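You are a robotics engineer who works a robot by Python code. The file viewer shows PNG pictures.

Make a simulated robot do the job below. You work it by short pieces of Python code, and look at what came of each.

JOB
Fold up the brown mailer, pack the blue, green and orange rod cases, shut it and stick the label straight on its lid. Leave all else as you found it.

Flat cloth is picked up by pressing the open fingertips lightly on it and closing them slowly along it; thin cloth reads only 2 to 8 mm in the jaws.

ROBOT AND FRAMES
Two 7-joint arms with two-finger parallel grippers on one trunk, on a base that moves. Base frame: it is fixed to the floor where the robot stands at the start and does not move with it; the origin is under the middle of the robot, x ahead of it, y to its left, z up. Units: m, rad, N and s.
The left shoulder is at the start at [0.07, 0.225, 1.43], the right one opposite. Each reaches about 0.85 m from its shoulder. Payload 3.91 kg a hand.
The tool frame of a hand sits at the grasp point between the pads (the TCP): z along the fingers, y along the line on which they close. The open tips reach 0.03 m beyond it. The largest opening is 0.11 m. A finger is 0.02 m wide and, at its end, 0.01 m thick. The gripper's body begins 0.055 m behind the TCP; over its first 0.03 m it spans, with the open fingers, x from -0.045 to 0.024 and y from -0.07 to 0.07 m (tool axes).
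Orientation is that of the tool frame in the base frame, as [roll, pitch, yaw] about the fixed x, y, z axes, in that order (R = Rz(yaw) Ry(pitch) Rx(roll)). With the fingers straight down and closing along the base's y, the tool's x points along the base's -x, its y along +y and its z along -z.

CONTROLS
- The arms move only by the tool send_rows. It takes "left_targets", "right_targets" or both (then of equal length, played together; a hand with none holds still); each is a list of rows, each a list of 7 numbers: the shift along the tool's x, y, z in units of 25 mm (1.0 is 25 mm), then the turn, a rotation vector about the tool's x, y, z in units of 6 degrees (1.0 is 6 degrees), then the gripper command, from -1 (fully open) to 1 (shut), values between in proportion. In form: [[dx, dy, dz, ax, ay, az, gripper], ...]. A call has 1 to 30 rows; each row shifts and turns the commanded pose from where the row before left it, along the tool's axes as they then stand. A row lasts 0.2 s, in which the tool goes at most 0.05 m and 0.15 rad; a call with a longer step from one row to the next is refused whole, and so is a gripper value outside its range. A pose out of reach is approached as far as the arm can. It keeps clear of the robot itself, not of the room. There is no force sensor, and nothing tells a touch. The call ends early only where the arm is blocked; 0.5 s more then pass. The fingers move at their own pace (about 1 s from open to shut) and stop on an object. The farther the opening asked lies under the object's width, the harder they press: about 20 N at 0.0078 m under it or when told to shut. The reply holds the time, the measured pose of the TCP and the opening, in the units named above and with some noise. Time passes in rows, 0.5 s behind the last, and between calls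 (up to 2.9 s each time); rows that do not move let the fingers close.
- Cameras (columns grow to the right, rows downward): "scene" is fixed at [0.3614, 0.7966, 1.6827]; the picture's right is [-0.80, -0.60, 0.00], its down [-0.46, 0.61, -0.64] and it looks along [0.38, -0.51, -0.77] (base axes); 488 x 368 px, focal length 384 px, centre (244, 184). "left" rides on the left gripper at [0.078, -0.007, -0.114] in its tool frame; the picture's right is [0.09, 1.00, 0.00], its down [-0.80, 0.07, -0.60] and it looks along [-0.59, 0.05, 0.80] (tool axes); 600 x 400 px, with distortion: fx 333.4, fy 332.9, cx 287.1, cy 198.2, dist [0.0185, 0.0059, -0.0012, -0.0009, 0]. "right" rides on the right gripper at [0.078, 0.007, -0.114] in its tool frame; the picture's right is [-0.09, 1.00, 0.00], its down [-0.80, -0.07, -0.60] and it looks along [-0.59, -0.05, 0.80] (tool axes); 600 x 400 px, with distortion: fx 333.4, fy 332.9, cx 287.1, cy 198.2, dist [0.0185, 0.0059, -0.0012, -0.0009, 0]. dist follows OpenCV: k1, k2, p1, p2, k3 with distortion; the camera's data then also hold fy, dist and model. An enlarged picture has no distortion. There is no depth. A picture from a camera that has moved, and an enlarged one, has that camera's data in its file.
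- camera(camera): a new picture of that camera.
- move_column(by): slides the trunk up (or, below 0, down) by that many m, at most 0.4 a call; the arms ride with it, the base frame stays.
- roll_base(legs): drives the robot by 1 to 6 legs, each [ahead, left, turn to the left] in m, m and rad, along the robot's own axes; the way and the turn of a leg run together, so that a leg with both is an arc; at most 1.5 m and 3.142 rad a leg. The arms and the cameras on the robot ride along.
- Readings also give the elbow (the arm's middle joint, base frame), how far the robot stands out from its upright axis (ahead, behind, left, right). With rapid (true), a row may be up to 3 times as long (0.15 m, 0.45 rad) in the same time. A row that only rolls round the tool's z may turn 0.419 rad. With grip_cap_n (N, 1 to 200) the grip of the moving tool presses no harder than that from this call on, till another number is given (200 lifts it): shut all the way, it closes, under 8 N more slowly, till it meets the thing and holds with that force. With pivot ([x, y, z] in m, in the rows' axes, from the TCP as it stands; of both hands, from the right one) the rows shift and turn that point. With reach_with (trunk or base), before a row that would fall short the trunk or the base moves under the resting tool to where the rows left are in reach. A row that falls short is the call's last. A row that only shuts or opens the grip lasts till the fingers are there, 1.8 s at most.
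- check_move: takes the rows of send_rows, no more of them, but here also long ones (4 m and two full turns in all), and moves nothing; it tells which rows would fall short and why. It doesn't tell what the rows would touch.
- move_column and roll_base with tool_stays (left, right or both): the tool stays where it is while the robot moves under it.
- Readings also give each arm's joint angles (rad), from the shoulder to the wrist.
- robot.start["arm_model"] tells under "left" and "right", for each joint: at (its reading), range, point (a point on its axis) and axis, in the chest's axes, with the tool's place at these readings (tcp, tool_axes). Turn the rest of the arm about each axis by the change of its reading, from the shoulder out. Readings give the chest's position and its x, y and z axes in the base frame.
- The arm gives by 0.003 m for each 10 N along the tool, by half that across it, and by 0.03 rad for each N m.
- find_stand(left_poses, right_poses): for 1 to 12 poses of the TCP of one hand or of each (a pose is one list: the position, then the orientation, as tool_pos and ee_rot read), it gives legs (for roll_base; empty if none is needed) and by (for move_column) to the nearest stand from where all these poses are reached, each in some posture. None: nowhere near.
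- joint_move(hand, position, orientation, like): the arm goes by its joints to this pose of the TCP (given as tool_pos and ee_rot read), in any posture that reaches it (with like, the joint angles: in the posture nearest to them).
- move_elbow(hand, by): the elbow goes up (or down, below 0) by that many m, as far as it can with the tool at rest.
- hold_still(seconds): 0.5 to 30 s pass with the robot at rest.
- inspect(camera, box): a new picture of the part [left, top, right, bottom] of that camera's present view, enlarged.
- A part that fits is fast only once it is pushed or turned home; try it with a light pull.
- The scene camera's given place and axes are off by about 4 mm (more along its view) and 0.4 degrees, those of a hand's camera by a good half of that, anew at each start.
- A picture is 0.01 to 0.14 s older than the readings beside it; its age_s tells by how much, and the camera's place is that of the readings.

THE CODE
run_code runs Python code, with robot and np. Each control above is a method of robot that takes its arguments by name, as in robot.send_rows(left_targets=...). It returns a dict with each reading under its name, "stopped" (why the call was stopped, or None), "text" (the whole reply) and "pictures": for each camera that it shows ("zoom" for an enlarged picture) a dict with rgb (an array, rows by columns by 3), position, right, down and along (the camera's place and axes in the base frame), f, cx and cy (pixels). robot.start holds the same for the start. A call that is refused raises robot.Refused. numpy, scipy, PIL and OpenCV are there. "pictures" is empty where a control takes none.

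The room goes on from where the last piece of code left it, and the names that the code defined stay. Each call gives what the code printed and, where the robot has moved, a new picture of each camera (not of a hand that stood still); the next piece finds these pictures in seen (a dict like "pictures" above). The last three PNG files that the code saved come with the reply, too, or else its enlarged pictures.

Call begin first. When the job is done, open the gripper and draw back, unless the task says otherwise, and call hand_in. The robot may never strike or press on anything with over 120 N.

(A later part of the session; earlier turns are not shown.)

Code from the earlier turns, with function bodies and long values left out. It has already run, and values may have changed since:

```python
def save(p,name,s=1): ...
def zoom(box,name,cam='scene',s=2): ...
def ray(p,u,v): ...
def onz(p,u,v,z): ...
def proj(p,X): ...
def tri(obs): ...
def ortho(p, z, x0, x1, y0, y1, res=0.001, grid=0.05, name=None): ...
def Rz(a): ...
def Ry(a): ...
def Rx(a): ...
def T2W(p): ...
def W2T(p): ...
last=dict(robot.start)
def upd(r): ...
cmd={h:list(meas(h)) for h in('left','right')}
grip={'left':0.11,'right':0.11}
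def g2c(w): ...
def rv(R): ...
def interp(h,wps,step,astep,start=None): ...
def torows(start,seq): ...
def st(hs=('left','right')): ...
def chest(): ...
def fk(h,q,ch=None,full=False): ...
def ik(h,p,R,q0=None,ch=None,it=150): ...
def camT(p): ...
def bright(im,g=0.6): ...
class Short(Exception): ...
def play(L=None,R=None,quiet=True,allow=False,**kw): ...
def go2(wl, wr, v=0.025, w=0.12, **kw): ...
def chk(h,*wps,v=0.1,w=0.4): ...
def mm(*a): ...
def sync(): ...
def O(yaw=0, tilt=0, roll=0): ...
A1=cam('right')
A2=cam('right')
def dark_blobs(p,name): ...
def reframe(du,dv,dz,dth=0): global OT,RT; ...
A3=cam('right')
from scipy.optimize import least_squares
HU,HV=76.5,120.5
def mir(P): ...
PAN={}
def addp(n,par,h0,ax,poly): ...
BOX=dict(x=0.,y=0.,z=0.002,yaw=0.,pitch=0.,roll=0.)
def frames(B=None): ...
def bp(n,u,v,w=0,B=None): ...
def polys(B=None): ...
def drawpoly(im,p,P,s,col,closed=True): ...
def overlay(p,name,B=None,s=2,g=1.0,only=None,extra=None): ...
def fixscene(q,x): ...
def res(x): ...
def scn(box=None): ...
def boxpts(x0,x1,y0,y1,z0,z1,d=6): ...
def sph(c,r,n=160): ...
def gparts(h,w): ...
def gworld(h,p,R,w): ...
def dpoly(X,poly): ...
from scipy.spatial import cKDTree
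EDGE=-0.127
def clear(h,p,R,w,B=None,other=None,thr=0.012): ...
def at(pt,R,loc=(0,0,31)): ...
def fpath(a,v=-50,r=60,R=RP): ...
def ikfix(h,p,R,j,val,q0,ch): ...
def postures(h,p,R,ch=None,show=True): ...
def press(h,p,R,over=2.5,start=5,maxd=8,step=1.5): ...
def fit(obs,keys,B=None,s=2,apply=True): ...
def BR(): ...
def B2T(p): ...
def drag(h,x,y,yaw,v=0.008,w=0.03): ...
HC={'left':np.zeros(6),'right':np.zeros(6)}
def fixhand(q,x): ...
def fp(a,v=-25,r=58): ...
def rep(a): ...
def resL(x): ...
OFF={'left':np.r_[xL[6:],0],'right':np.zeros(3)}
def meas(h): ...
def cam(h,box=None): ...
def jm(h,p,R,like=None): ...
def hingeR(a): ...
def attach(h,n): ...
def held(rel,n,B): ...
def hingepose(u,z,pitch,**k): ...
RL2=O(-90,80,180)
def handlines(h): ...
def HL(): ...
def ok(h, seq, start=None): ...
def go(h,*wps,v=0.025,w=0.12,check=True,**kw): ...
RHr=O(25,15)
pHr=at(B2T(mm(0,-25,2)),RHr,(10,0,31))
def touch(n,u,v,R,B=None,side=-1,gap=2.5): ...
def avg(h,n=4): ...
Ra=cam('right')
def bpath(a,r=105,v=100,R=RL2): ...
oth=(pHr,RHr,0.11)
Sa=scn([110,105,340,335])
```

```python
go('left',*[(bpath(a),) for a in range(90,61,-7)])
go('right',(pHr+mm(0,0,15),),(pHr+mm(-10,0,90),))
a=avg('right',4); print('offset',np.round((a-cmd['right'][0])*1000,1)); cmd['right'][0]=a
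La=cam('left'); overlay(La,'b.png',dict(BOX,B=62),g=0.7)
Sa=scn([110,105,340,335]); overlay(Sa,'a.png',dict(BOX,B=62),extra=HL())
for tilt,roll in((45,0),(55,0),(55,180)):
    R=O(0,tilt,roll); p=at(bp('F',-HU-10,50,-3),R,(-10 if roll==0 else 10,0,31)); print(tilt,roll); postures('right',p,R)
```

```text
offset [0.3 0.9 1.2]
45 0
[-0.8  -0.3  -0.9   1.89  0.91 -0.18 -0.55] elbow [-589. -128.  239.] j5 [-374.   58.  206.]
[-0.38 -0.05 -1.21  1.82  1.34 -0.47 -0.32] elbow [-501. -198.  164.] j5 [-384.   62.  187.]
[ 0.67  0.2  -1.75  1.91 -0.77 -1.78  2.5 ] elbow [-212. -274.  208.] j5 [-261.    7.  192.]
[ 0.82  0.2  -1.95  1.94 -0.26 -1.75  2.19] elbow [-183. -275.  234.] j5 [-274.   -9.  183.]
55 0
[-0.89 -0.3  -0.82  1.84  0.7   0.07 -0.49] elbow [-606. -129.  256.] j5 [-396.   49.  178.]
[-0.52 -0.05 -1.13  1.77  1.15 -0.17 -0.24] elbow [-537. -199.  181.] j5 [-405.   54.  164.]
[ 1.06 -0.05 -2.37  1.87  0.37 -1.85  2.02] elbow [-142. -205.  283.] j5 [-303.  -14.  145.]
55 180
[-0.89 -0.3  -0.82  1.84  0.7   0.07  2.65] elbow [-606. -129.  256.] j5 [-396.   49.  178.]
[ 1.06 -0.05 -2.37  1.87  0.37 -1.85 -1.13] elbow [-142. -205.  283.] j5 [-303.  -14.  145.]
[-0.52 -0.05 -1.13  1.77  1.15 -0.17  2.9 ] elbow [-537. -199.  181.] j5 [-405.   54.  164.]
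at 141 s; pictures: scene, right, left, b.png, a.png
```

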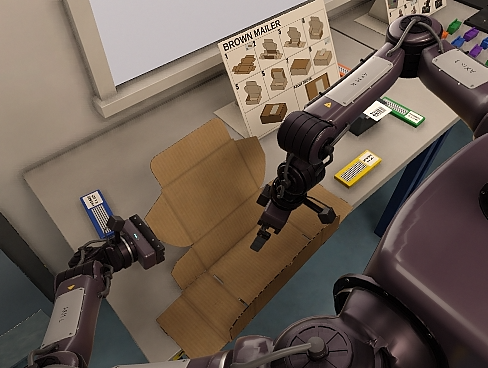

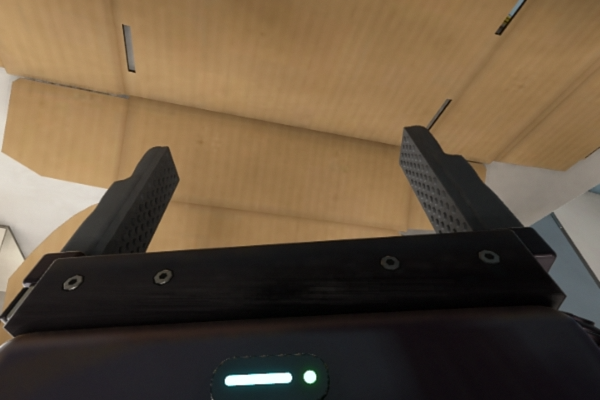

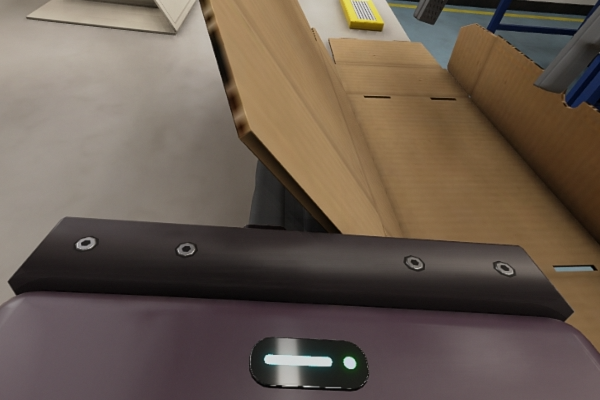

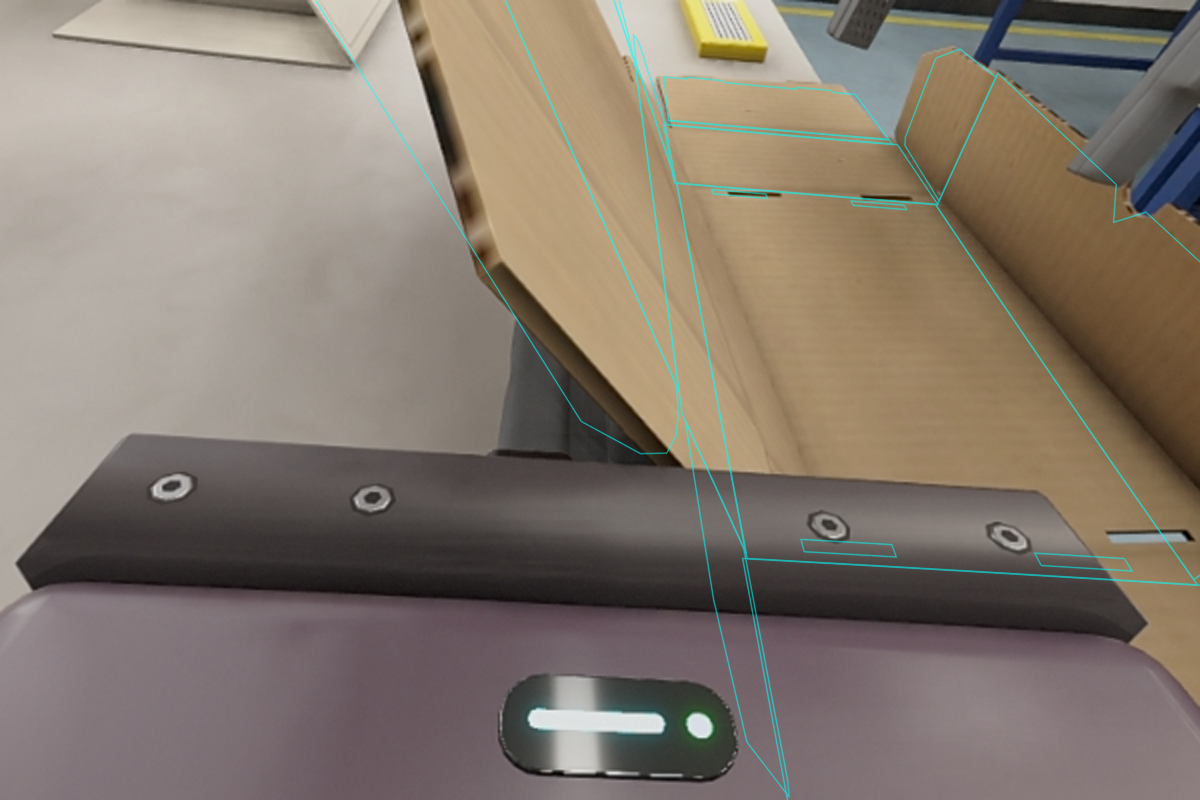

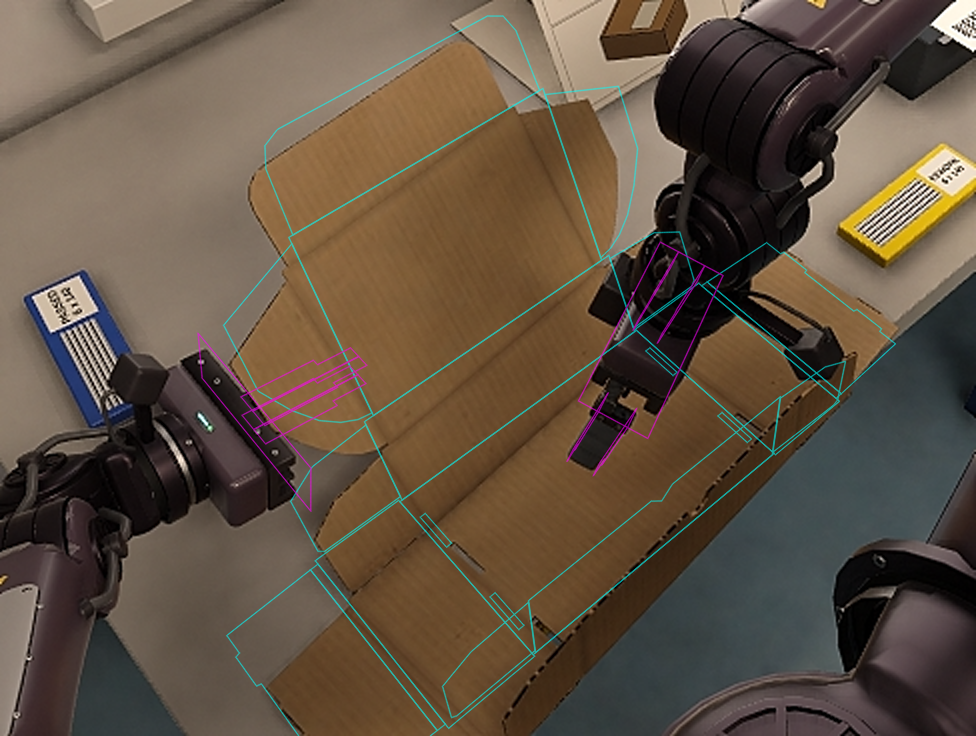

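```python
Sa=scn([130,105,360,365]); save(Sa,'a.png',2); Ra=cam('right'); save(Ra,'b.png',2)
```

```text
at 141 s; pictures: a.png, b.png
```

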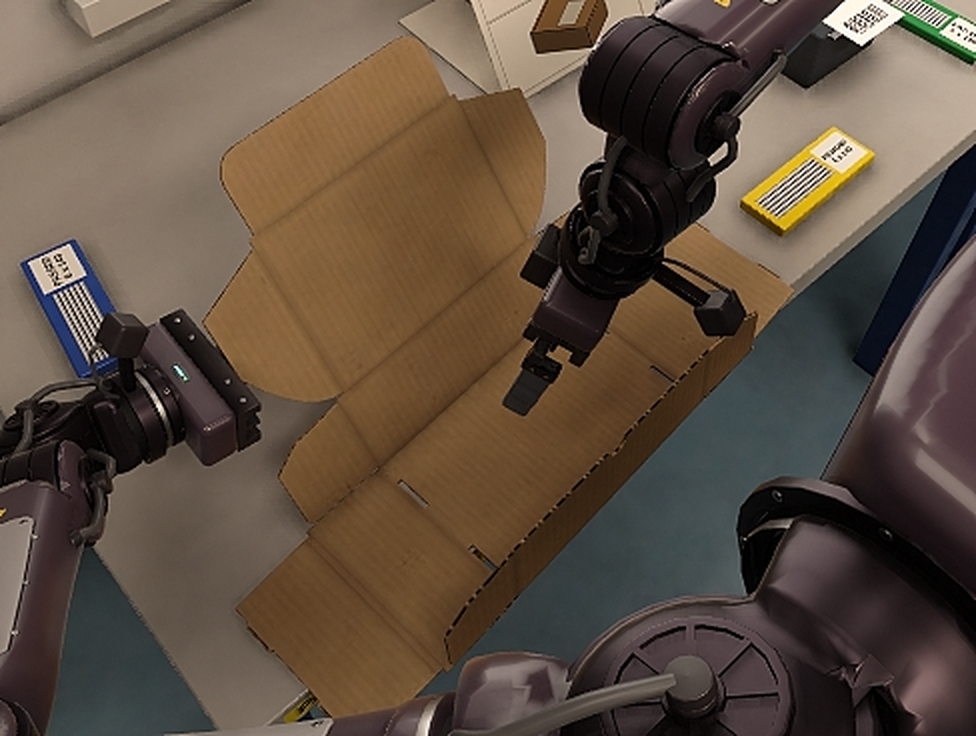

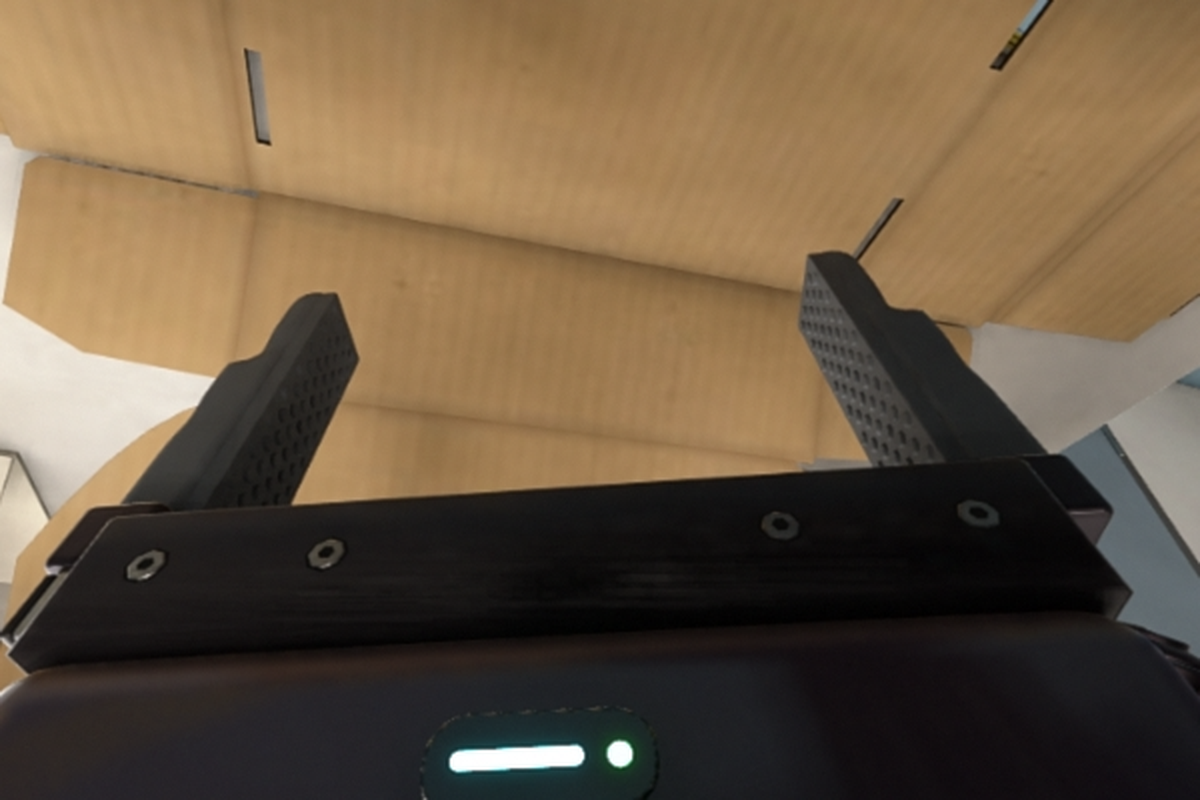

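```python
BOX.update(B=50,yaw=8,x=-0.085)
fit([(Sa,'IL',(71.3,271.7),(236,608)),(Sa,'IR',(-71.3,-271.7),(795,288)),(Sa,'IR',(71.3,-271.7),(699,224)),(Sa,'base',(56.5,112),(404,479)),(Sa,'base',(25,112),(429,503)),
(Sa,'lid',(303,110.7),(250,244)),(Sa,'lid',(303,-110.7),(455,95)),(Sa,'WR',(273,-175),(519,88)),(Sa,'WL',(273,175),(203,321)),(Sa,'B',(151.5,118.5),(333,404)),(Sa,'EBL',(131.5,190.3),(278,476)),
(Sa,'EFL',(-131.5,190.3),(444,636)),(Sa,'EFR',(-131.5,-190.3),(755,313)),(Sa,'T',(371.5,87),(232,150)),(Sa,'T',(371.5,-87),(398,39))],['x','y','yaw','B','lid','F','WL','T'])
overlay(Sa,'a.png'); overlay(Ra,'b.png')
```

```text
{'x': -95.2, 'y': -6.9, 'yaw': 5.7, 'B': 40.0, 'lid': 18.8, 'F': 97.9, 'WL': 2.9, 'T': -4.1} res mm [ 1.9  6.2 26.4  1.8  3.2  1.9  0.4  0.2  2.6  5.3  2.6  1.1  4.   2.7  2.5]
at 141 s; pictures: a.png, b.png
```

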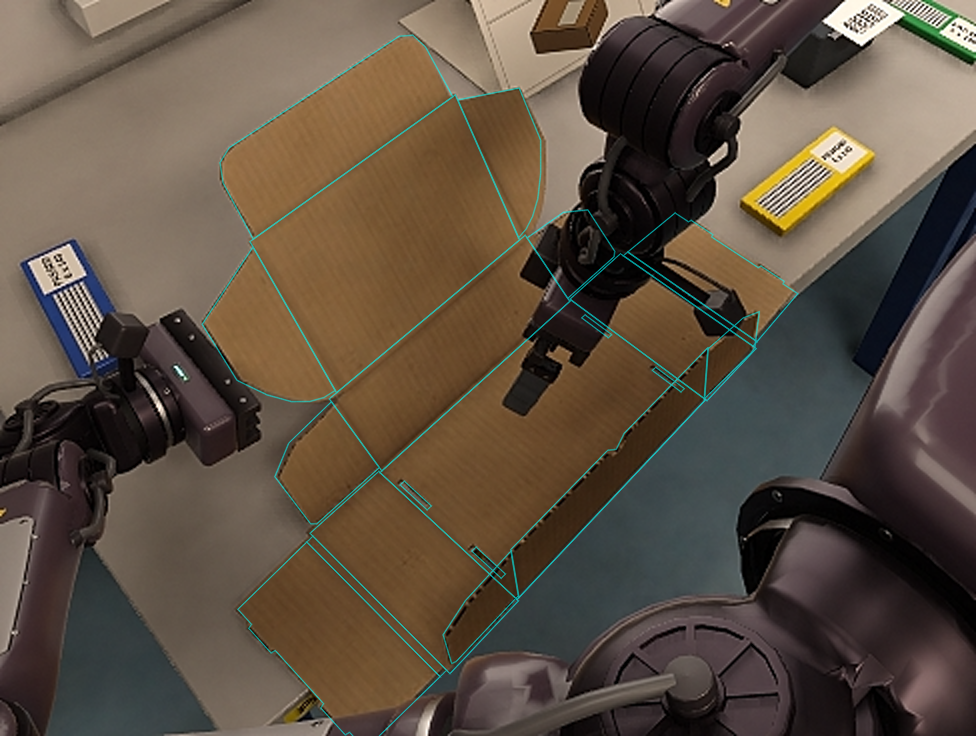

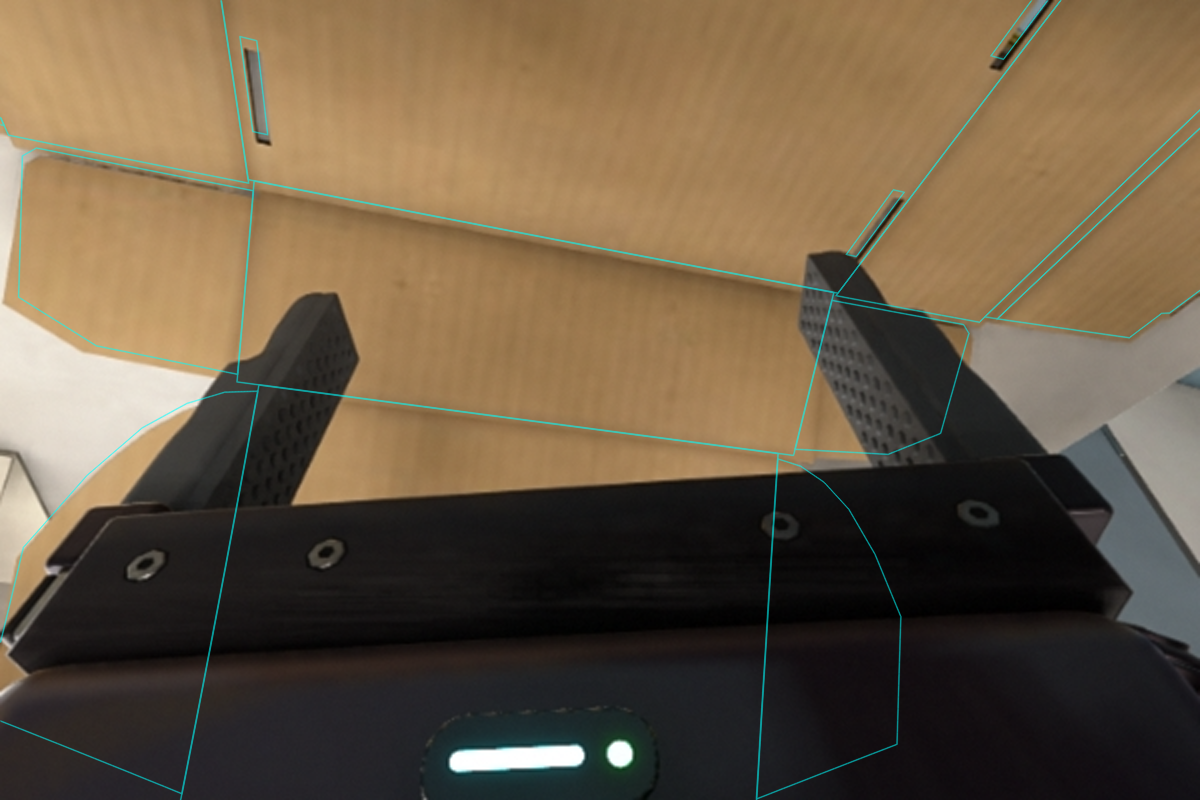

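```python
def sh(p): q=dict(p); q['position']=p['position']-np.array([-0.009,-0.002,0.011]); return q
A1s,A2s=sh(A1),sh(A2)
B0=dict(BOX,x=0,y=0,yaw=0,z=0.002,F=0,B=0,lid=0,WL=0,T=0)
obsR=[]
for uv,a,b in [((-25,-112),(83,173),(320,185)),((25,-112),(176,350),(356,294)),((56.5,-112),(221,435),(374,352)),((-25,112),(1060,86),(884,135)),((25,112),(993,288),(862,254)),((56.5,112),(962,385),(850,317))]:
    obsR+=[(A1s,B0,'base',uv,a),(A2s,B0,'base',uv,b)]
obsR+=[(A3,B0,'IR',(-71.3,-271.7),(268,152)),(A3,B0,'IR',(71.3,-271.7),(342,421)),(A3,B0,'base',(-25,112),(1111,183)),(A3,B0,'base',(56.5,112),(1066,347))]
cur=[(Sa,'IL',(71.3,271.7),(236,608)),(Sa,'IR',(-71.3,-271.7),(795,288)),(Sa,'base',(56.5,112),(404,479)),(Sa,'base',(25,112),(429,503)),
(Sa,'lid',(303,110.7),(250,244)),(Sa,'lid',(303,-110.7),(455,95)),(Sa,'WR',(273,-175),(519,88)),(Sa,'WL',(273,175),(203,321)),(Sa,'B',(151.5,118.5),(333,404)),(Sa,'EBL',(131.5,190.3),(278,476)),
(Sa,'EFL',(-131.5,190.3),(444,636)),(Sa,'EFR',(-131.5,-190.3),(755,313)),(Sa,'T',(371.5,87),(232,150)),(Sa,'T',(371.5,-87),(398,39)),
(Ra,'base',(25,-112),(259,51)),(Ra,'base',(56.5,-112),(272,145)),(Ra,'base',(-25,112),(990,68)),(Ra,'base',(25,112),(894,198)),(Ra,'IL',(71.3,271.7),(1131,342)),(Ra,'EBR',(131.5,-190.3),(3,301)),(Ra,'EBR',(145,-166),(83,351)),(Ra,'B',(151.5,118.5),(814,457))]
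keys=['x','y','yaw','B','lid','F','WL','T']
def resR(x):
    e=[]; B=dict(BOX); B.update({k:v*(0.001 if k in 'xy' else 1) for k,v in zip(keys,x[8:])})
    for p,Bb,n,uv,px in obsR+[(c[0],B,*c[1:]) for c in cur]:
        q=p
        if p is not Sa: q=fixhand(p,x[:6]); q['position']=q['position']+np.r_[x[6:8],0]
        X=bp(n,*uv,0,Bb); d=np.linalg.norm(X-q['position']); e+=list((proj(q,X)[0]-np.array(px)/2)*d/q['f']*1000)
    return np.r_[e,x[:3]/0.003,x[3:6]/0.005,x[6:8]/0.005]
o=least_squares(resR,np.r_[np.zeros(8),-95,-7,6,45,10,96,0,0],loss='soft_l1',f_scale=1.5,x_scale=np.r_[[.001]*8,[1]*8]); print(o.x,np.round(np.linalg.norm(o.fun[:-8].reshape(-1,2),axis=1),1))
```

```text
[  0.003   -0.0001   0.0006   0.0022  -0.0015   0.0007   0.0012  -0.0029 -93.164   -6.141    5.8457  51.1919   4.2673  95.747    4.6646   0.8572] [0.6 1.3 0.7 0.7 0.5 0.5 0.4 1.1 1.1 0.6 0.8 0.4 1.7 1.6 0.9 1.8 0.7 4.1 1.9 1.7 4.2 3.3 3.4 1.2 3.8 1.6 0.6 3.4 5.  5.9 0.7 0.8 2.5 1.4 0.8 1.7 1.5 4.2]
at 141 s; pictures: none, as the robot has not moved
```

```python
HC['right']=o.x[:6]; d=np.r_[o.x[6:8],0]; OFF['right']=d; cmd['right'][0]=cmd['right'][0]+d
BOX.update({k:float(v)*(0.001 if k in 'xy' else 1) for k,v in zip(keys,o.x[8:])})
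go('right',(cmd['right'][0]+mm(0,0,30),))
r=upd(robot.roll_base(legs=[[-0.08,0,0]],tool_stays='both')); print(r['stopped'],W2T([*last['robot x, y, heading'][:2],0])); st()
RS=BR()@O(0,50,0); pS=at(bp('F',-HU-9,50,-3),RS,(-10,0,31))
postures('right',pS,RS)
wp=[(mm(-210,0,160),O(15,35)),(pS+mm(-35,0,60),RS),(pS+mm(-15,0,0),)]
print(ok('right',interp('right',wp,0.025,0.12)))
```

```text
None [-0.5486 -0.0111 -0.861 ]
left p [ 68.8 131.7  94.5] err [0.9 0.2 1.4] rot err [ 0.1  0.  -0.1] open 0.0 q [ 1.12  0.58 -1.71  0.75 -0.12  1.3  -2.22]
right p [-78.3 -26.9 155.1] err [ 0.6 -0.6 -0.6] rot err [0.  0.1 0. ] open 0.1096 q [ 1.69  0.39 -1.79  1.84 -1.23 -0.17  2.57]
[-0.74 -0.3  -0.74  1.92  0.67 -0.26 -0.59] elbow [-656. -130.  224.] j5 [-418.   21.  181.]
[-0.48 -0.05 -0.96  1.89  0.97 -0.42 -0.37] elbow [-603. -201.  171.] j5 [-423.   21.  169.]
[ 0.09  0.2  -1.5   1.81  1.42 -0.81 -0.04] elbow [-448. -273.  145.] j5 [-426.   12.  138.]
CHECK right 13 right hand would fall short: row 4, 5, 6, 7, 8, 9, 10 (row 4: joint 5, 7 at its end (1 is at the shoulder); short by 0.006 m and 0.017 rad; another posture of the arm reaches the last pose; with reach_with the robot looks for a place from which the rows are in reach)
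False
at 144 s; pictures: scene, right
```

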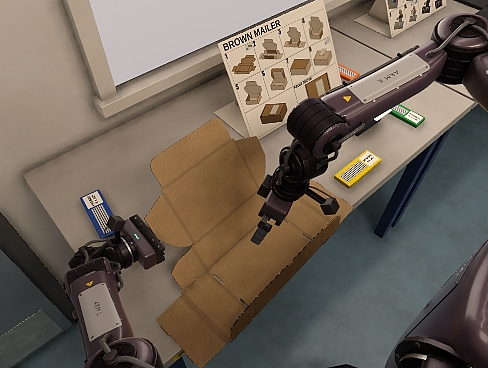

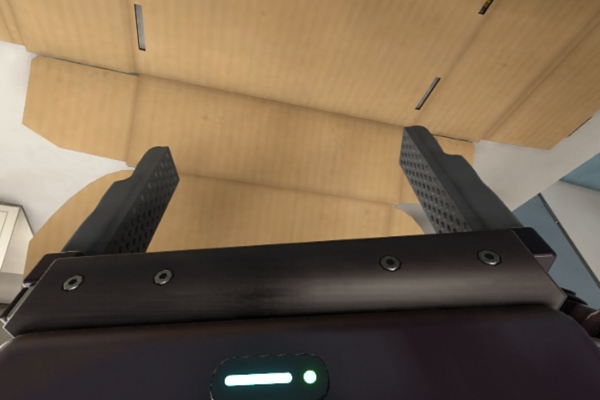

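```python
go('right',(mm(-130,-120,190),O(35,15)),(mm(-260,-200,170),O(35,25)))
jm('right',mm(-260,-170,140),O(10,50),[-0.48,0.1,-0.7,2.0,0.7,-0.6,-0.3]); st(['right'])
wp=[(pS+mm(-45,0,60),RS),(pS+mm(-15,0,0),)]
go('right',*wp); st(['right'])
Sa=scn([130,105,360,365]); overlay(Sa,'a.png',extra=HL()); overlay(cam('right'),'b.png')
```

```text
CHECK right 12 right hand would fall short: row 10, 11, 12 (row 10: joint 4 at its end (1 is at the shoulder); short by 0.021 m and 0.017 rad; the last pose is in reach with the trunk moved by 0.1 m; with reach_with the robot looks for a place from which the rows are in reach)
Traceback (most recent call last):
  File "code49", line 1, in <module>
    go('right',(mm(-130,-120,190),O(35,15)),(mm(-260,-200,170),O(35,25)))
    ~~^^^^^^^^^^^^^^^^^^^^^^^^^^^^^^^^^^^^^^^^^^^^^^^^^^^^^^^^^^^^^^^^^^^
  File "code40", line 10, in go
    if check and len(s)>1 and not ok(h,s): raise Short()
                                           ^^^^^^^^^^^^^
Short
at 144 s; pictures: scene
```

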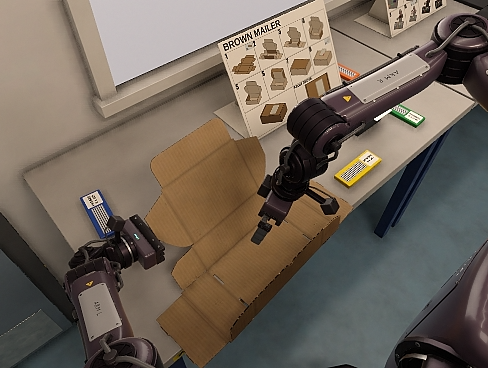

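```python
go('right',(mm(-110,-150,190),O(35,15)),(mm(-170,-330,170),O(30,25)))
ps=postures('right',mm(-220,-300,120),O(10,50))
```

```text
[-0.6  -0.3   0.81  2.48 -1.25 -0.6   0.46] elbow [-630. -160.  193.] j5 [-431. -356.  253.]
[-0.81 -0.05  0.65  2.5  -0.96 -0.53  0.54] elbow [-683. -231.  222.] j5 [-429. -357.  259.]
[-0.97  0.2   0.55  2.51 -0.7  -0.47  0.62] elbow [-709. -304.  262.] j5 [-428. -357.  264.]
[-0.55  1.95 -0.82  2.5   0.85 -0.5   1.18] elbow [-415. -520.  516.] j5 [-416. -368.  274.]
at 148 s; pictures: scene, right
```

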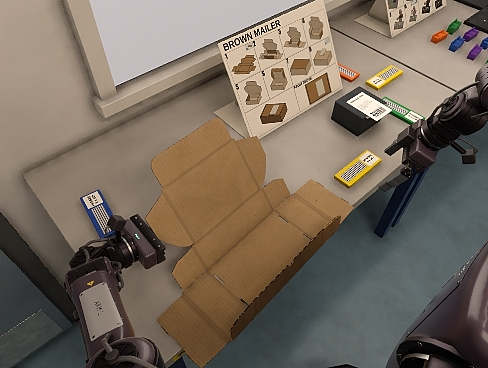

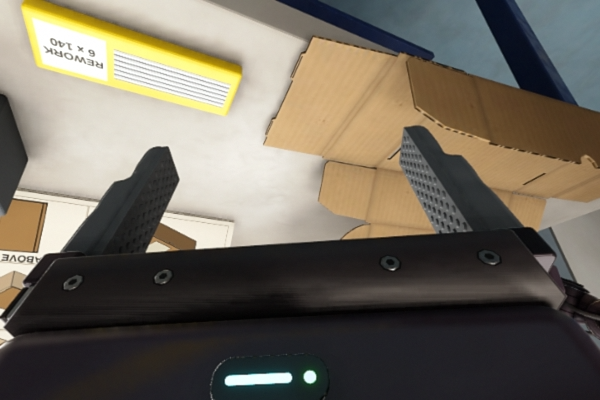

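```python
OBST={'yellow1':(-0.09,-0.025,-0.475,-0.31,0,0.02),'blue':(0.195,0.355,0.198,0.255,0,0.02),'printer':(0.02,0.16,-0.62,-0.48,0,0.11),'card':(0.21,0.42,-0.66,-0.225,0,0.36),'wall':(0.53,1,-2,2,0,1.5),'green':(-0.07,0.09,-0.73,-0.66,0,0.02),'orange':(0.21,0.38,-0.77,-0.69,0,0.02),'yellow2':(0.12,0.19,-0.9,-0.73,0,0.02)}
def armpts(h,q,ch=None):
    p,R,P,A=fk(h,q,ch,True)
    return np.vstack([sph(P[3]+(P[4]-P[3])*t,0.05,50) for t in np.linspace(0,1,8)]+[sph(P[4],0.062,100),sph(P[3],0.07,60)])
def dobst(X):
    out={}
    for k,b in OBST.items():
        lo=np.array(b[0::2]);hi=np.array(b[1::2]); out[k]=np.linalg.norm(np.maximum(0,np.maximum(lo-X,X-hi)),axis=1).min()
    return out
def dbox(X,B=None):
    F=frames(B); return min(dpoly((X-F[n][1])@F[n][0],PAN[n][3]).min() for n in PAN)
def jsim(h,q1,q0=None,n=12):
    q0=np.array(last[h+'_joint angles']) if q0 is None else q0; best={}
    o='left' if h=='right' else 'right'
    t=cKDTree(np.vstack([*gworld(o,*cmd[o],grip[o]).values(),armpts(o,last[o+'_joint angles'])]))
    for s in np.linspace(0,1,n):
        q=q0+(q1-q0)*s; p,R=fk(h,q); X=np.vstack([np.vstack(list(gworld(h,p,R,grip[h]).values()))[::5],armpts(h,q)])
        d=dobst(X); d['box']=dbox(X); m=(X[:,0]>EDGE)&(X[:,1]<0.335); d['table']=X[m,2].min() if m.any() else 1; d['other']=t.query(X)[0].min()
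        for k,v in d.items(): best[k]=min(best.get(k,9),v)
    return {k:int(v*1000) for k,v in best.items() if v<0.1}
st(['right'])
for tp in [pS+mm(-50,0,90),mm(-230,-100,120),mm(-150,-330,130)]:
  for q,P in postures('right',tp,O(10,45),show=False): print(np.round(tp*1000),np.round(q,2),jsim('right',q))
```

```text
right p [-169.3 -332.4  168.7] err [ 0.7 -2.4 -1.3] rot err [ 0.1  0.1 -0.1] open 0.1096 q [ 1.69  1.76 -1.81  2.34 -1.06 -0.11  1.57]
[-256.   33.  114.] [-0.92 -0.3  -1.02  2.22  0.92 -0.33 -0.95] {'yellow1': 95, 'box': 3, 'table': 83, 'other': 92}
[-256.   33.  114.] [-0.44 -0.05 -1.24  2.17  1.41 -0.54 -0.77] {'box': 41}
[-256.   33.  114.] [ 0.21  0.2  -1.15  2.16 -1.46 -1.95  2.39] {'yellow1': 60, 'box': 0, 'table': 55}
[-230. -100.  120.] [-0.87 -0.05 -0.69  2.51  0.76 -0.69 -0.78] {'box': 39}
[-230. -100.  120.] [-0.67  0.2  -0.82  2.5   1.   -0.75 -0.66] {'box': 54}
[-230. -100.  120.] [-0.36  0.45 -1.06  2.48  1.3  -0.84 -0.53] {'box': 45}
[-150. -330.  130.] [-0.41  0.2   0.65  2.32 -1.27 -0.73  0.9 ] {'yellow1': 89, 'box': 76}
[-150. -330.  130.] [-0.57  0.45  0.56  2.34 -1.04 -0.64  1.  ] {'yellow1': 89, 'box': 73}
[-150. -330.  130.] [-0.73  0.7   0.52  2.36 -0.81 -0.56  1.11] {'yellow1': 89, 'box': 66}
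[-150. -330.  130.] [-0.93  0.95  0.55  2.37 -0.59 -0.51  1.23] {'yellow1': 89, 'box': 56}
[-150. -330.  130.] [ 1.85  1.95 -2.39  2.38 -0.35 -0.47  1.36] {'yellow1': 89, 'box': 76}
[-150. -330.  130.] [-0.14  1.95 -0.74  2.38  0.16 -0.45  1.63] {'yellow1': 89, 'box': 76}
at 148 s; pictures: none, as the robot has not moved
```

```python
jm('right',mm(-230,-100,120),O(10,45),[-0.67,0.2,-0.82,2.5,1.0,-0.75,-0.66]); st(['right'])
wp=[(pS+mm(-50,-30,50),RS),(pS+mm(-15,0,0),)]
go('right',*wp); st(['right'])
Sa=scn([130,105,360,365]); overlay(Sa,'a.png',extra=HL()); overlay(cam('right'),'b.png')
```

```text
Traceback (most recent call last):
  File "code52", line 1, in <module>
    jm('right',mm(-230,-100,120),O(10,45),[-0.67,0.2,-0.82,2.5,1.0,-0.75,-0.66]); st(['right'])
    ~~^^^^^^^^^^^^^^^^^^^^^^^^^^^^^^^^^^^^^^^^^^^^^^^^^^^^^^^^^^^^^^^^^^^^^^^^^^
  File "code31", line 9, in jm
    r=upd(robot.joint_move(hand=h,position=[float(x) for x in T2W(p-OFF[h])],orientation=[float(x) for x in Rot.from_matrix(RT@R).as_euler('xyz')],**kw))
          ~~~~~~~~~~~~~~~~^^^^^^^^^^^^^^^^^^^^^^^^^^^^^^^^^^^^^^^^^^^^^^^^^^^^^^^^^^^^^^^^^^^^^^^^^^^^^^^^^^^^^^^^^^^^^^^^^^^^^^^^^^^^^^^^^^^^^^^^^^^^^^
Refused: it found no way there; nothing moved
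at 148 s; pictures: scene
```

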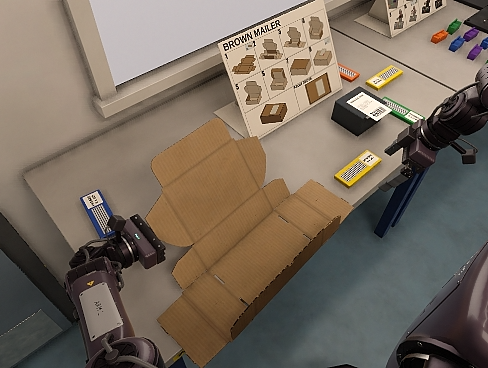

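```python
go('right',(mm(-150,-330,130),O(10,50))); st(['right'])
r=upd(robot.move_elbow(hand='right',by=-0.35)); print([l for l in r['text'].split('\n') if 'right' in l]); st(['right'])
wp=[(mm(-230,-200,50),O(8,55)),(pS+mm(-50,-30,10),RS),(pS+mm(-15,0,0),)]
print(ok('right',interp('right',wp,0.025,0.12)))
```

```text
right p [-151.1 -330.7  129.5] err [-1.1 -0.7 -0.5] rot err [0.  0.2 0.3] open 0.1096 q [ 1.55  1.9  -2.29  2.38 -0.03 -0.42  1.25]
['right_tool_pos: [0.4599, 0.1013, 0.9902]', 'right_ee_rot: [-3.141, 0.872, 3.107]', 'right_opening: 0.1096', 'right_joint angles: [1.943, 2.091, -2.527, 2.386, -0.251, -0.429, 1.159]', 'right_elbow: [-0.0136, 0.0321, 1.2355]', 'right hand out of reach, approached as far as the arm can: row 1']
right p [-151.3 -330.5  129.2] err [-1.3 -0.5 -0.8] rot err [-0.   0.   0.3] open 0.1096 q [ 1.94  2.09 -2.53  2.39 -0.25 -0.43  1.16]
True
at 150 s; pictures: scene, right
```

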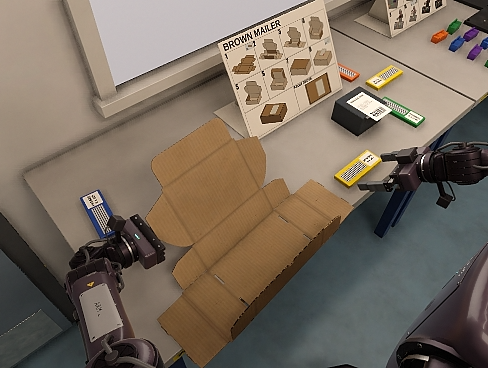

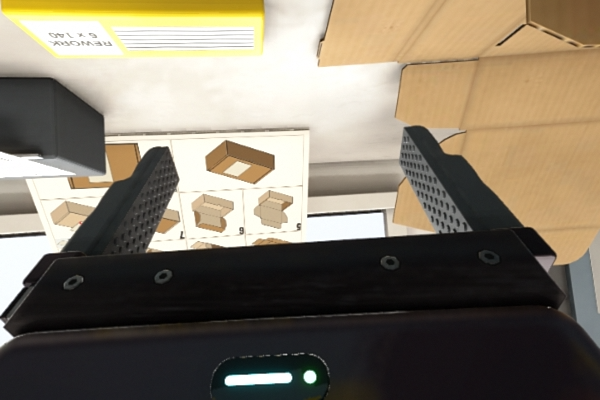

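```python
RHr=BR()@O(90,20); pHr=at(B2T(mm(8,-232,2)),RHr,(10,0,31))
go('right',(mm(-100,-290,130),O(55,30),0.095),(pHr+mm(0,0,50),RHr)); st(['right'])
def settle(h,n=3):
    a=avg(h,n); print(h,'offset',np.round((a-cmd[h][0])*1000,1)); cmd[h][0]=a
settle('right')
go('right',(pHr+mm(0,0,5),),v=0.015); go('right',(pHr+mm(0,0,-8),),v=0.004); st(['right'])
RL3=BR()@RL2
def bpath(a,r=105,v=100): return touch('B',HU+r,v,RL3,dict(BOX,B=a,lid=0))
oth=(pHr,RHr,0.095)
for a in(55,90,110,130,138):
    B=dict(BOX,B=a,lid=0); print(a,clear('left',bpath(a,98),RL3,0,B,oth),clear('right',*oth,B,thr=0.02))
Sa=scn([130,105,360,365]); overlay(Sa,'a.png',extra=HL()); overlay(cam('right'),'b.png')
```

```text
right p [ -63.7 -238.1   83.8] err [-2.2 -0.8 -0.8] rot err [0.2 0.1 0. ] open 0.0948 q [ 1.74  0.91 -2.18  1.68 -0.87  0.33  0.69]
right offset [-1.3 -1.1 -1.3]
right p [ -61.9 -235.4   33.4] err [-0.5  1.9  6.8] rot err [ 0.4 -0.  -0.1] open 0.0944 q [ 1.61  0.85 -2.18  1.57 -0.78  0.31  0.65]
55 {'f/lid': 1.3, 'f/WL': 0.4, 'body/EBL': 2.4, 'body/WL': 10.2} {'f/table': 2.0, 'f/SR': 19.8, 'f/MR': 13.8, 'f/IR': 0.5}
90 {'f/lid': 2.5, 'f/WL': 0.0, 'body/WL': 8.0} {'f/table': 2.0, 'f/SR': 19.8, 'f/MR': 13.8, 'f/IR': 0.5}
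110 {'f/lid': 2.5, 'f/WL': 1.0, 'body/WL': 6.2} {'f/table': 2.0, 'f/SR': 19.8, 'f/MR': 13.8, 'f/IR': 0.5}
130 {'f/lid': 2.5, 'f/WL': 3.3, 'body/WL': 6.2} {'f/table': 2.0, 'f/SR': 19.8, 'f/MR': 13.8, 'f/IR': 0.5}
138 {'f/lid': 2.5, 'f/WL': 3.7, 'body/EBL': 11.7, 'body/WL': 6.8} {'f/table': 2.0, 'f/SR': 19.8, 'f/MR': 13.8, 'f/IR': 0.5}
at 157 s; pictures: scene, right, a.png, b.png
```

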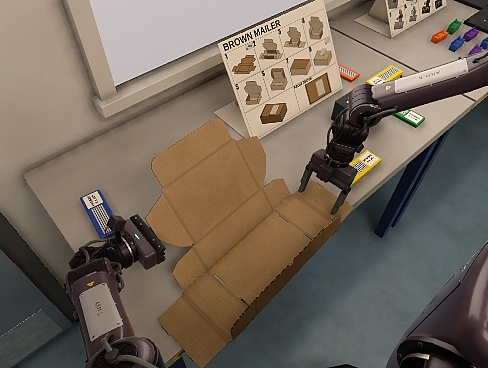

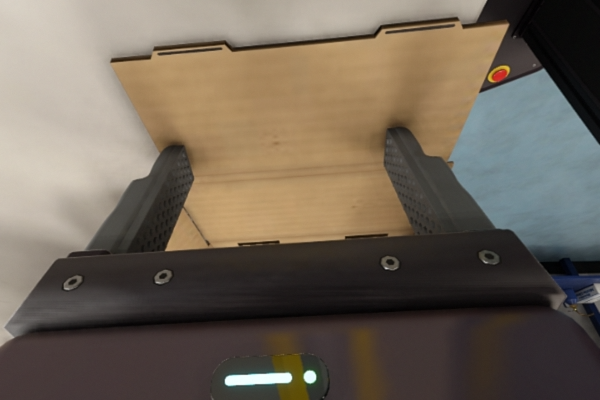

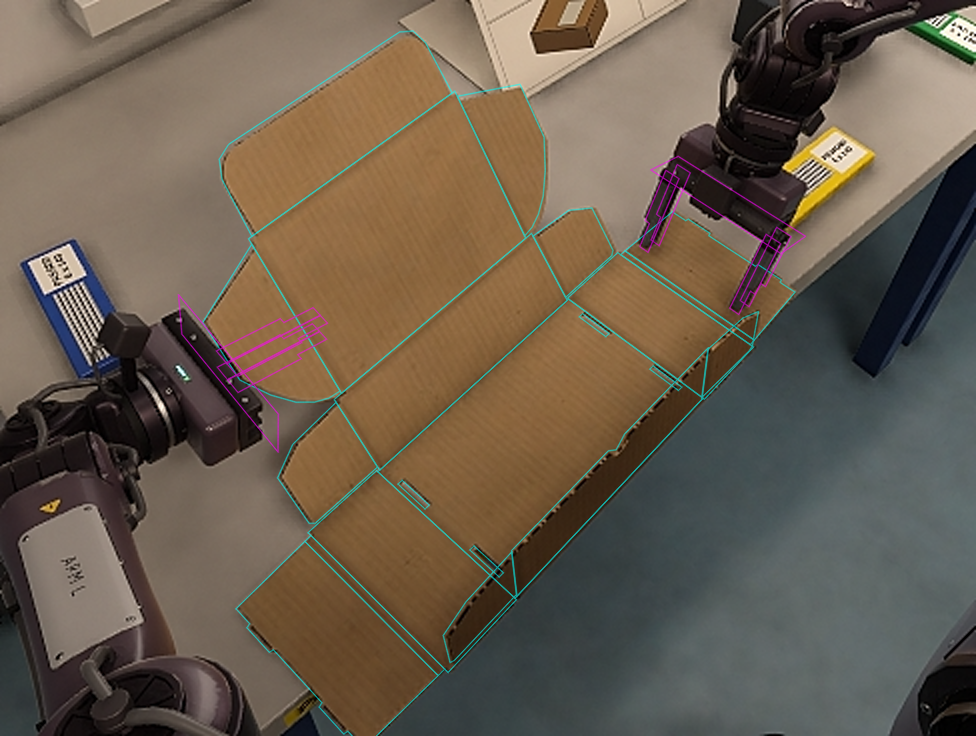

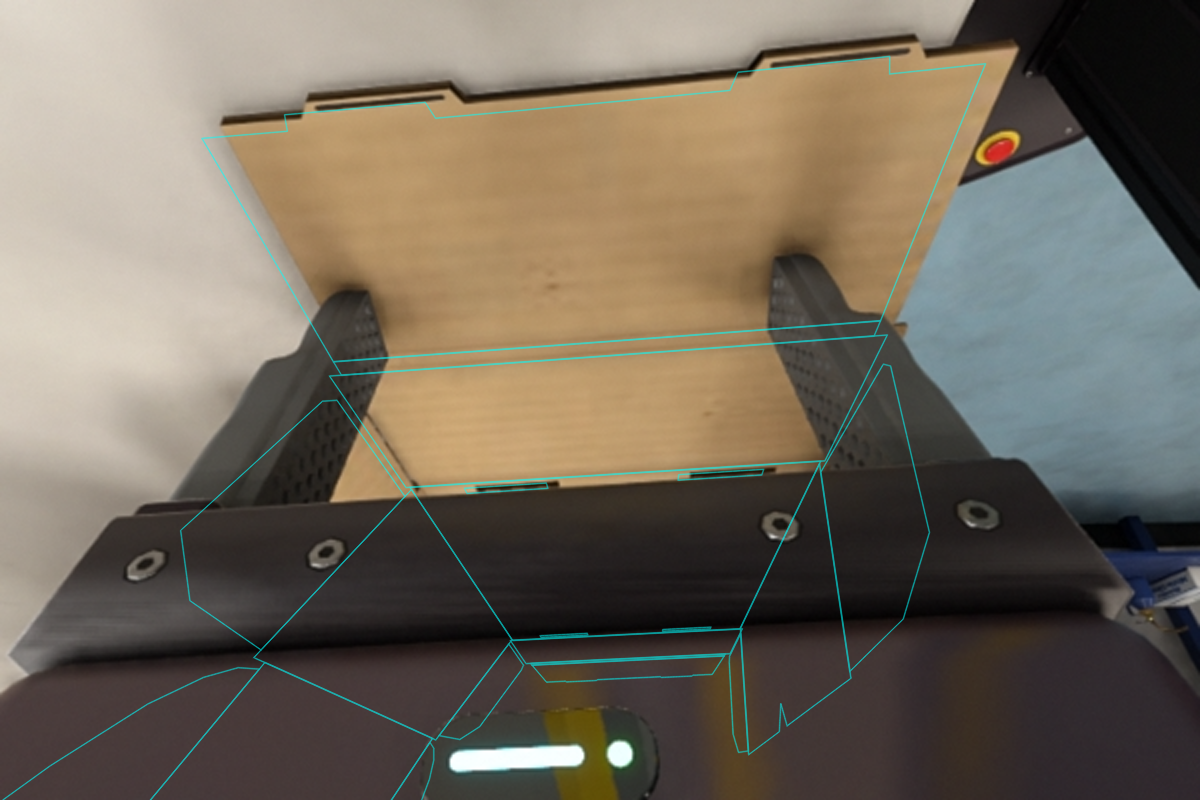

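```python
go('left',(bpath(50,120),RL3),v=0.012)
go('left',*[(bpath(a,np.interp(a,[52,90],[118,97])),) for a in range(52,117,4)]); st()
Sa=scn([130,105,360,365]); overlay(Sa,'a.png',dict(BOX,B=113,lid=10),extra=HL()); overlay(cam('left'),'b.png',dict(BOX,B=113,lid=10),g=0.7)
```

```text
left p [-58.5 129.9 105.9] err [-0.   1.3  3.9] rot err [ 0.2 -0.  -0.1] open 0.0 q [ 0.98  1.05 -1.64  1.53 -0.07  0.9  -2.27]
right p [ -61.8 -234.9   33.3] err [-0.4  2.5  6.7] rot err [0.2 0.  0.6] open 0.0945 q [ 1.61  0.84 -2.18  1.57 -0.78  0.32  0.64]
at 163 s; pictures: scene, left, a.png, b.png
```

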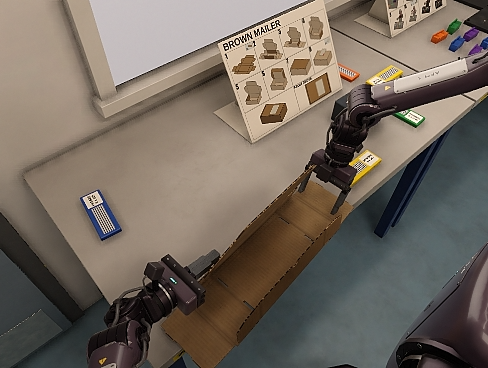

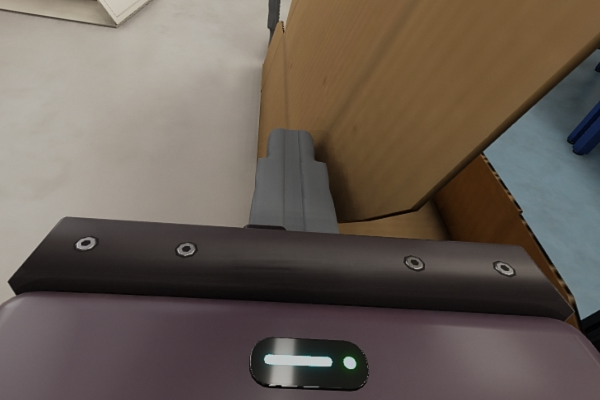

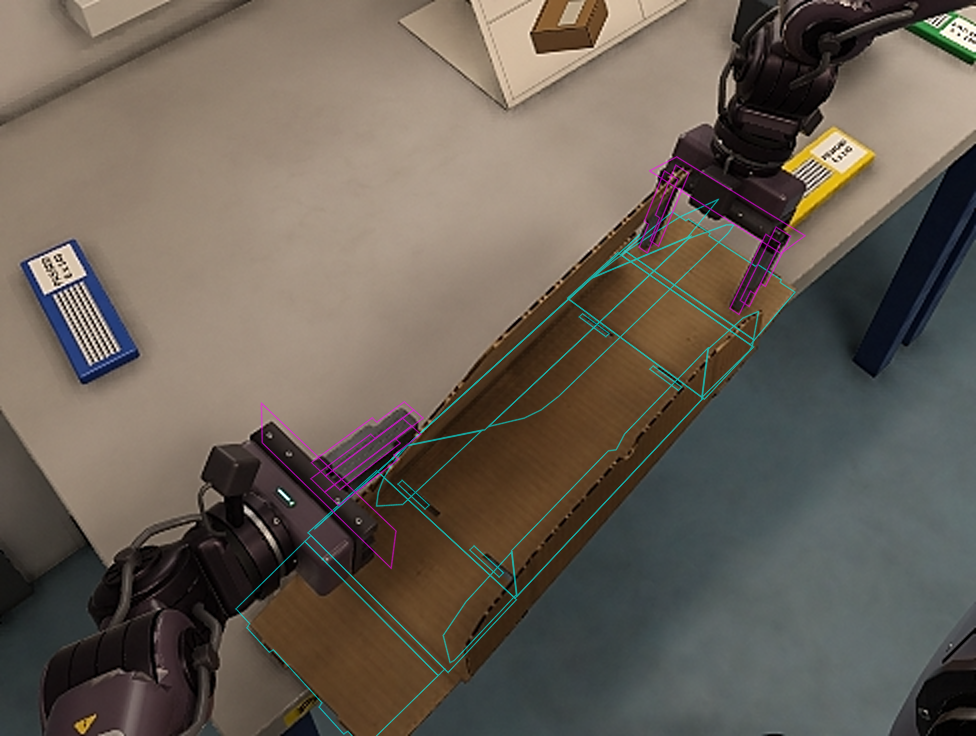

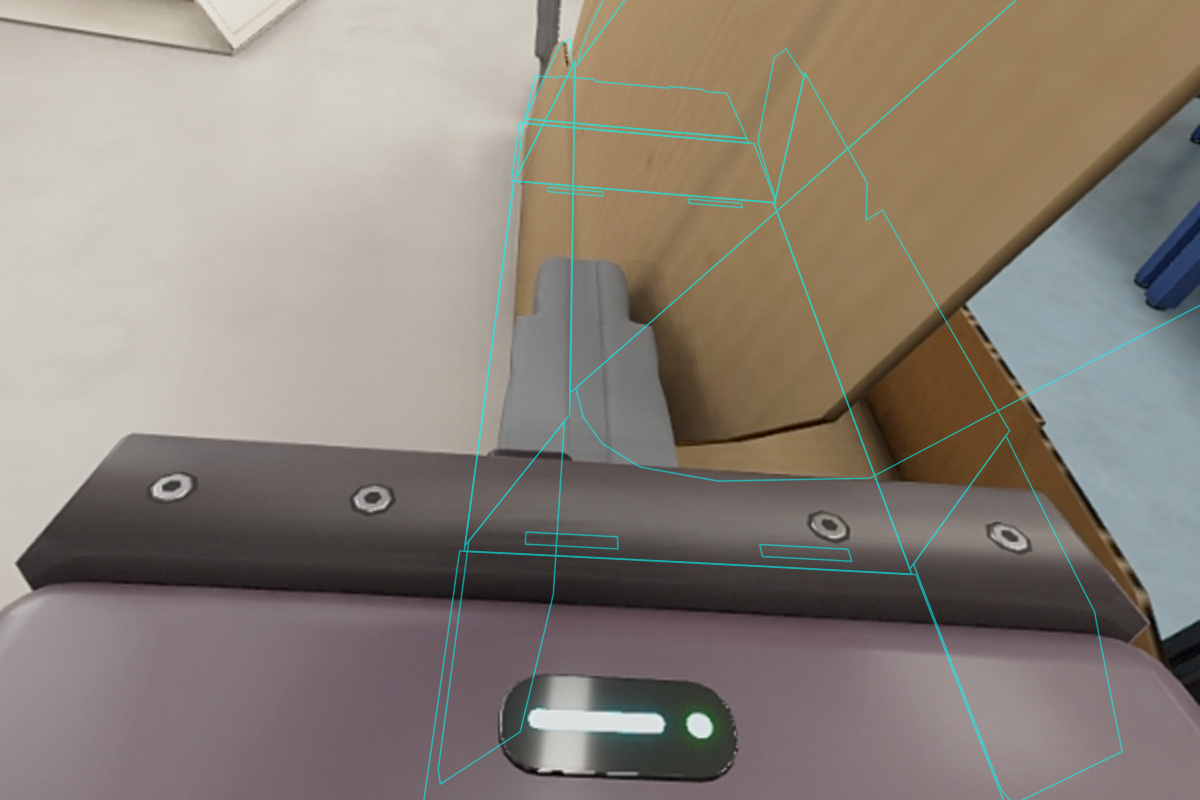

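```python
go('right',(pHr+mm(0,0,-12),),v=0.004)
fit([(Sa,'IL',(71.3,271.7),(248,627)),(Sa,'IR',(-71.3,-271.7),(795,289)),(Sa,'base',(25,112),(441,512)),(Sa,'SL',(-78,194.5),(468,680))],['x','y','yaw'])
RL3=BR()@RL2
go('left',*[(bpath(a,95),RL3) for a in (110,116,122,127,132,136,139)],check=True); st()
Sa=scn([130,105,360,365]); La=cam('left')
go('left',*[(bpath(a,95),RL3) for a in (130,120,110,100,90,80,70)]); 
overlay(Sa,'a.png',dict(BOX,B=132,lid=15),extra=HL()); overlay(La,'b.png',dict(BOX,B=132,lid=15),g=0.7)
Sa=scn([130,105,360,365]); overlay(Sa,'c.png',dict(BOX,B=85,lid=5))
```

```text
{'x': -100.3, 'y': -8.7, 'yaw': 7.9} res mm [2.1 1.1 1.3 1.5]
left p [-102.8  124.9   85.6] err [0.1 2.2 2.9] rot err [ 0.1 -0.1 -0.2] open 0.0 q [ 0.88  1.12 -1.65  1.65  0.01  0.82 -2.32]
right p [ -61.8 -235.1   33.8] err [-0.3  2.3 11.2] rot err [ 0.3 -0.   1. ] open 0.0945 q [ 1.61  0.84 -2.18  1.56 -0.78  0.32  0.64]
at 167 s; pictures: scene, left, a.png, b.png, c.png
```

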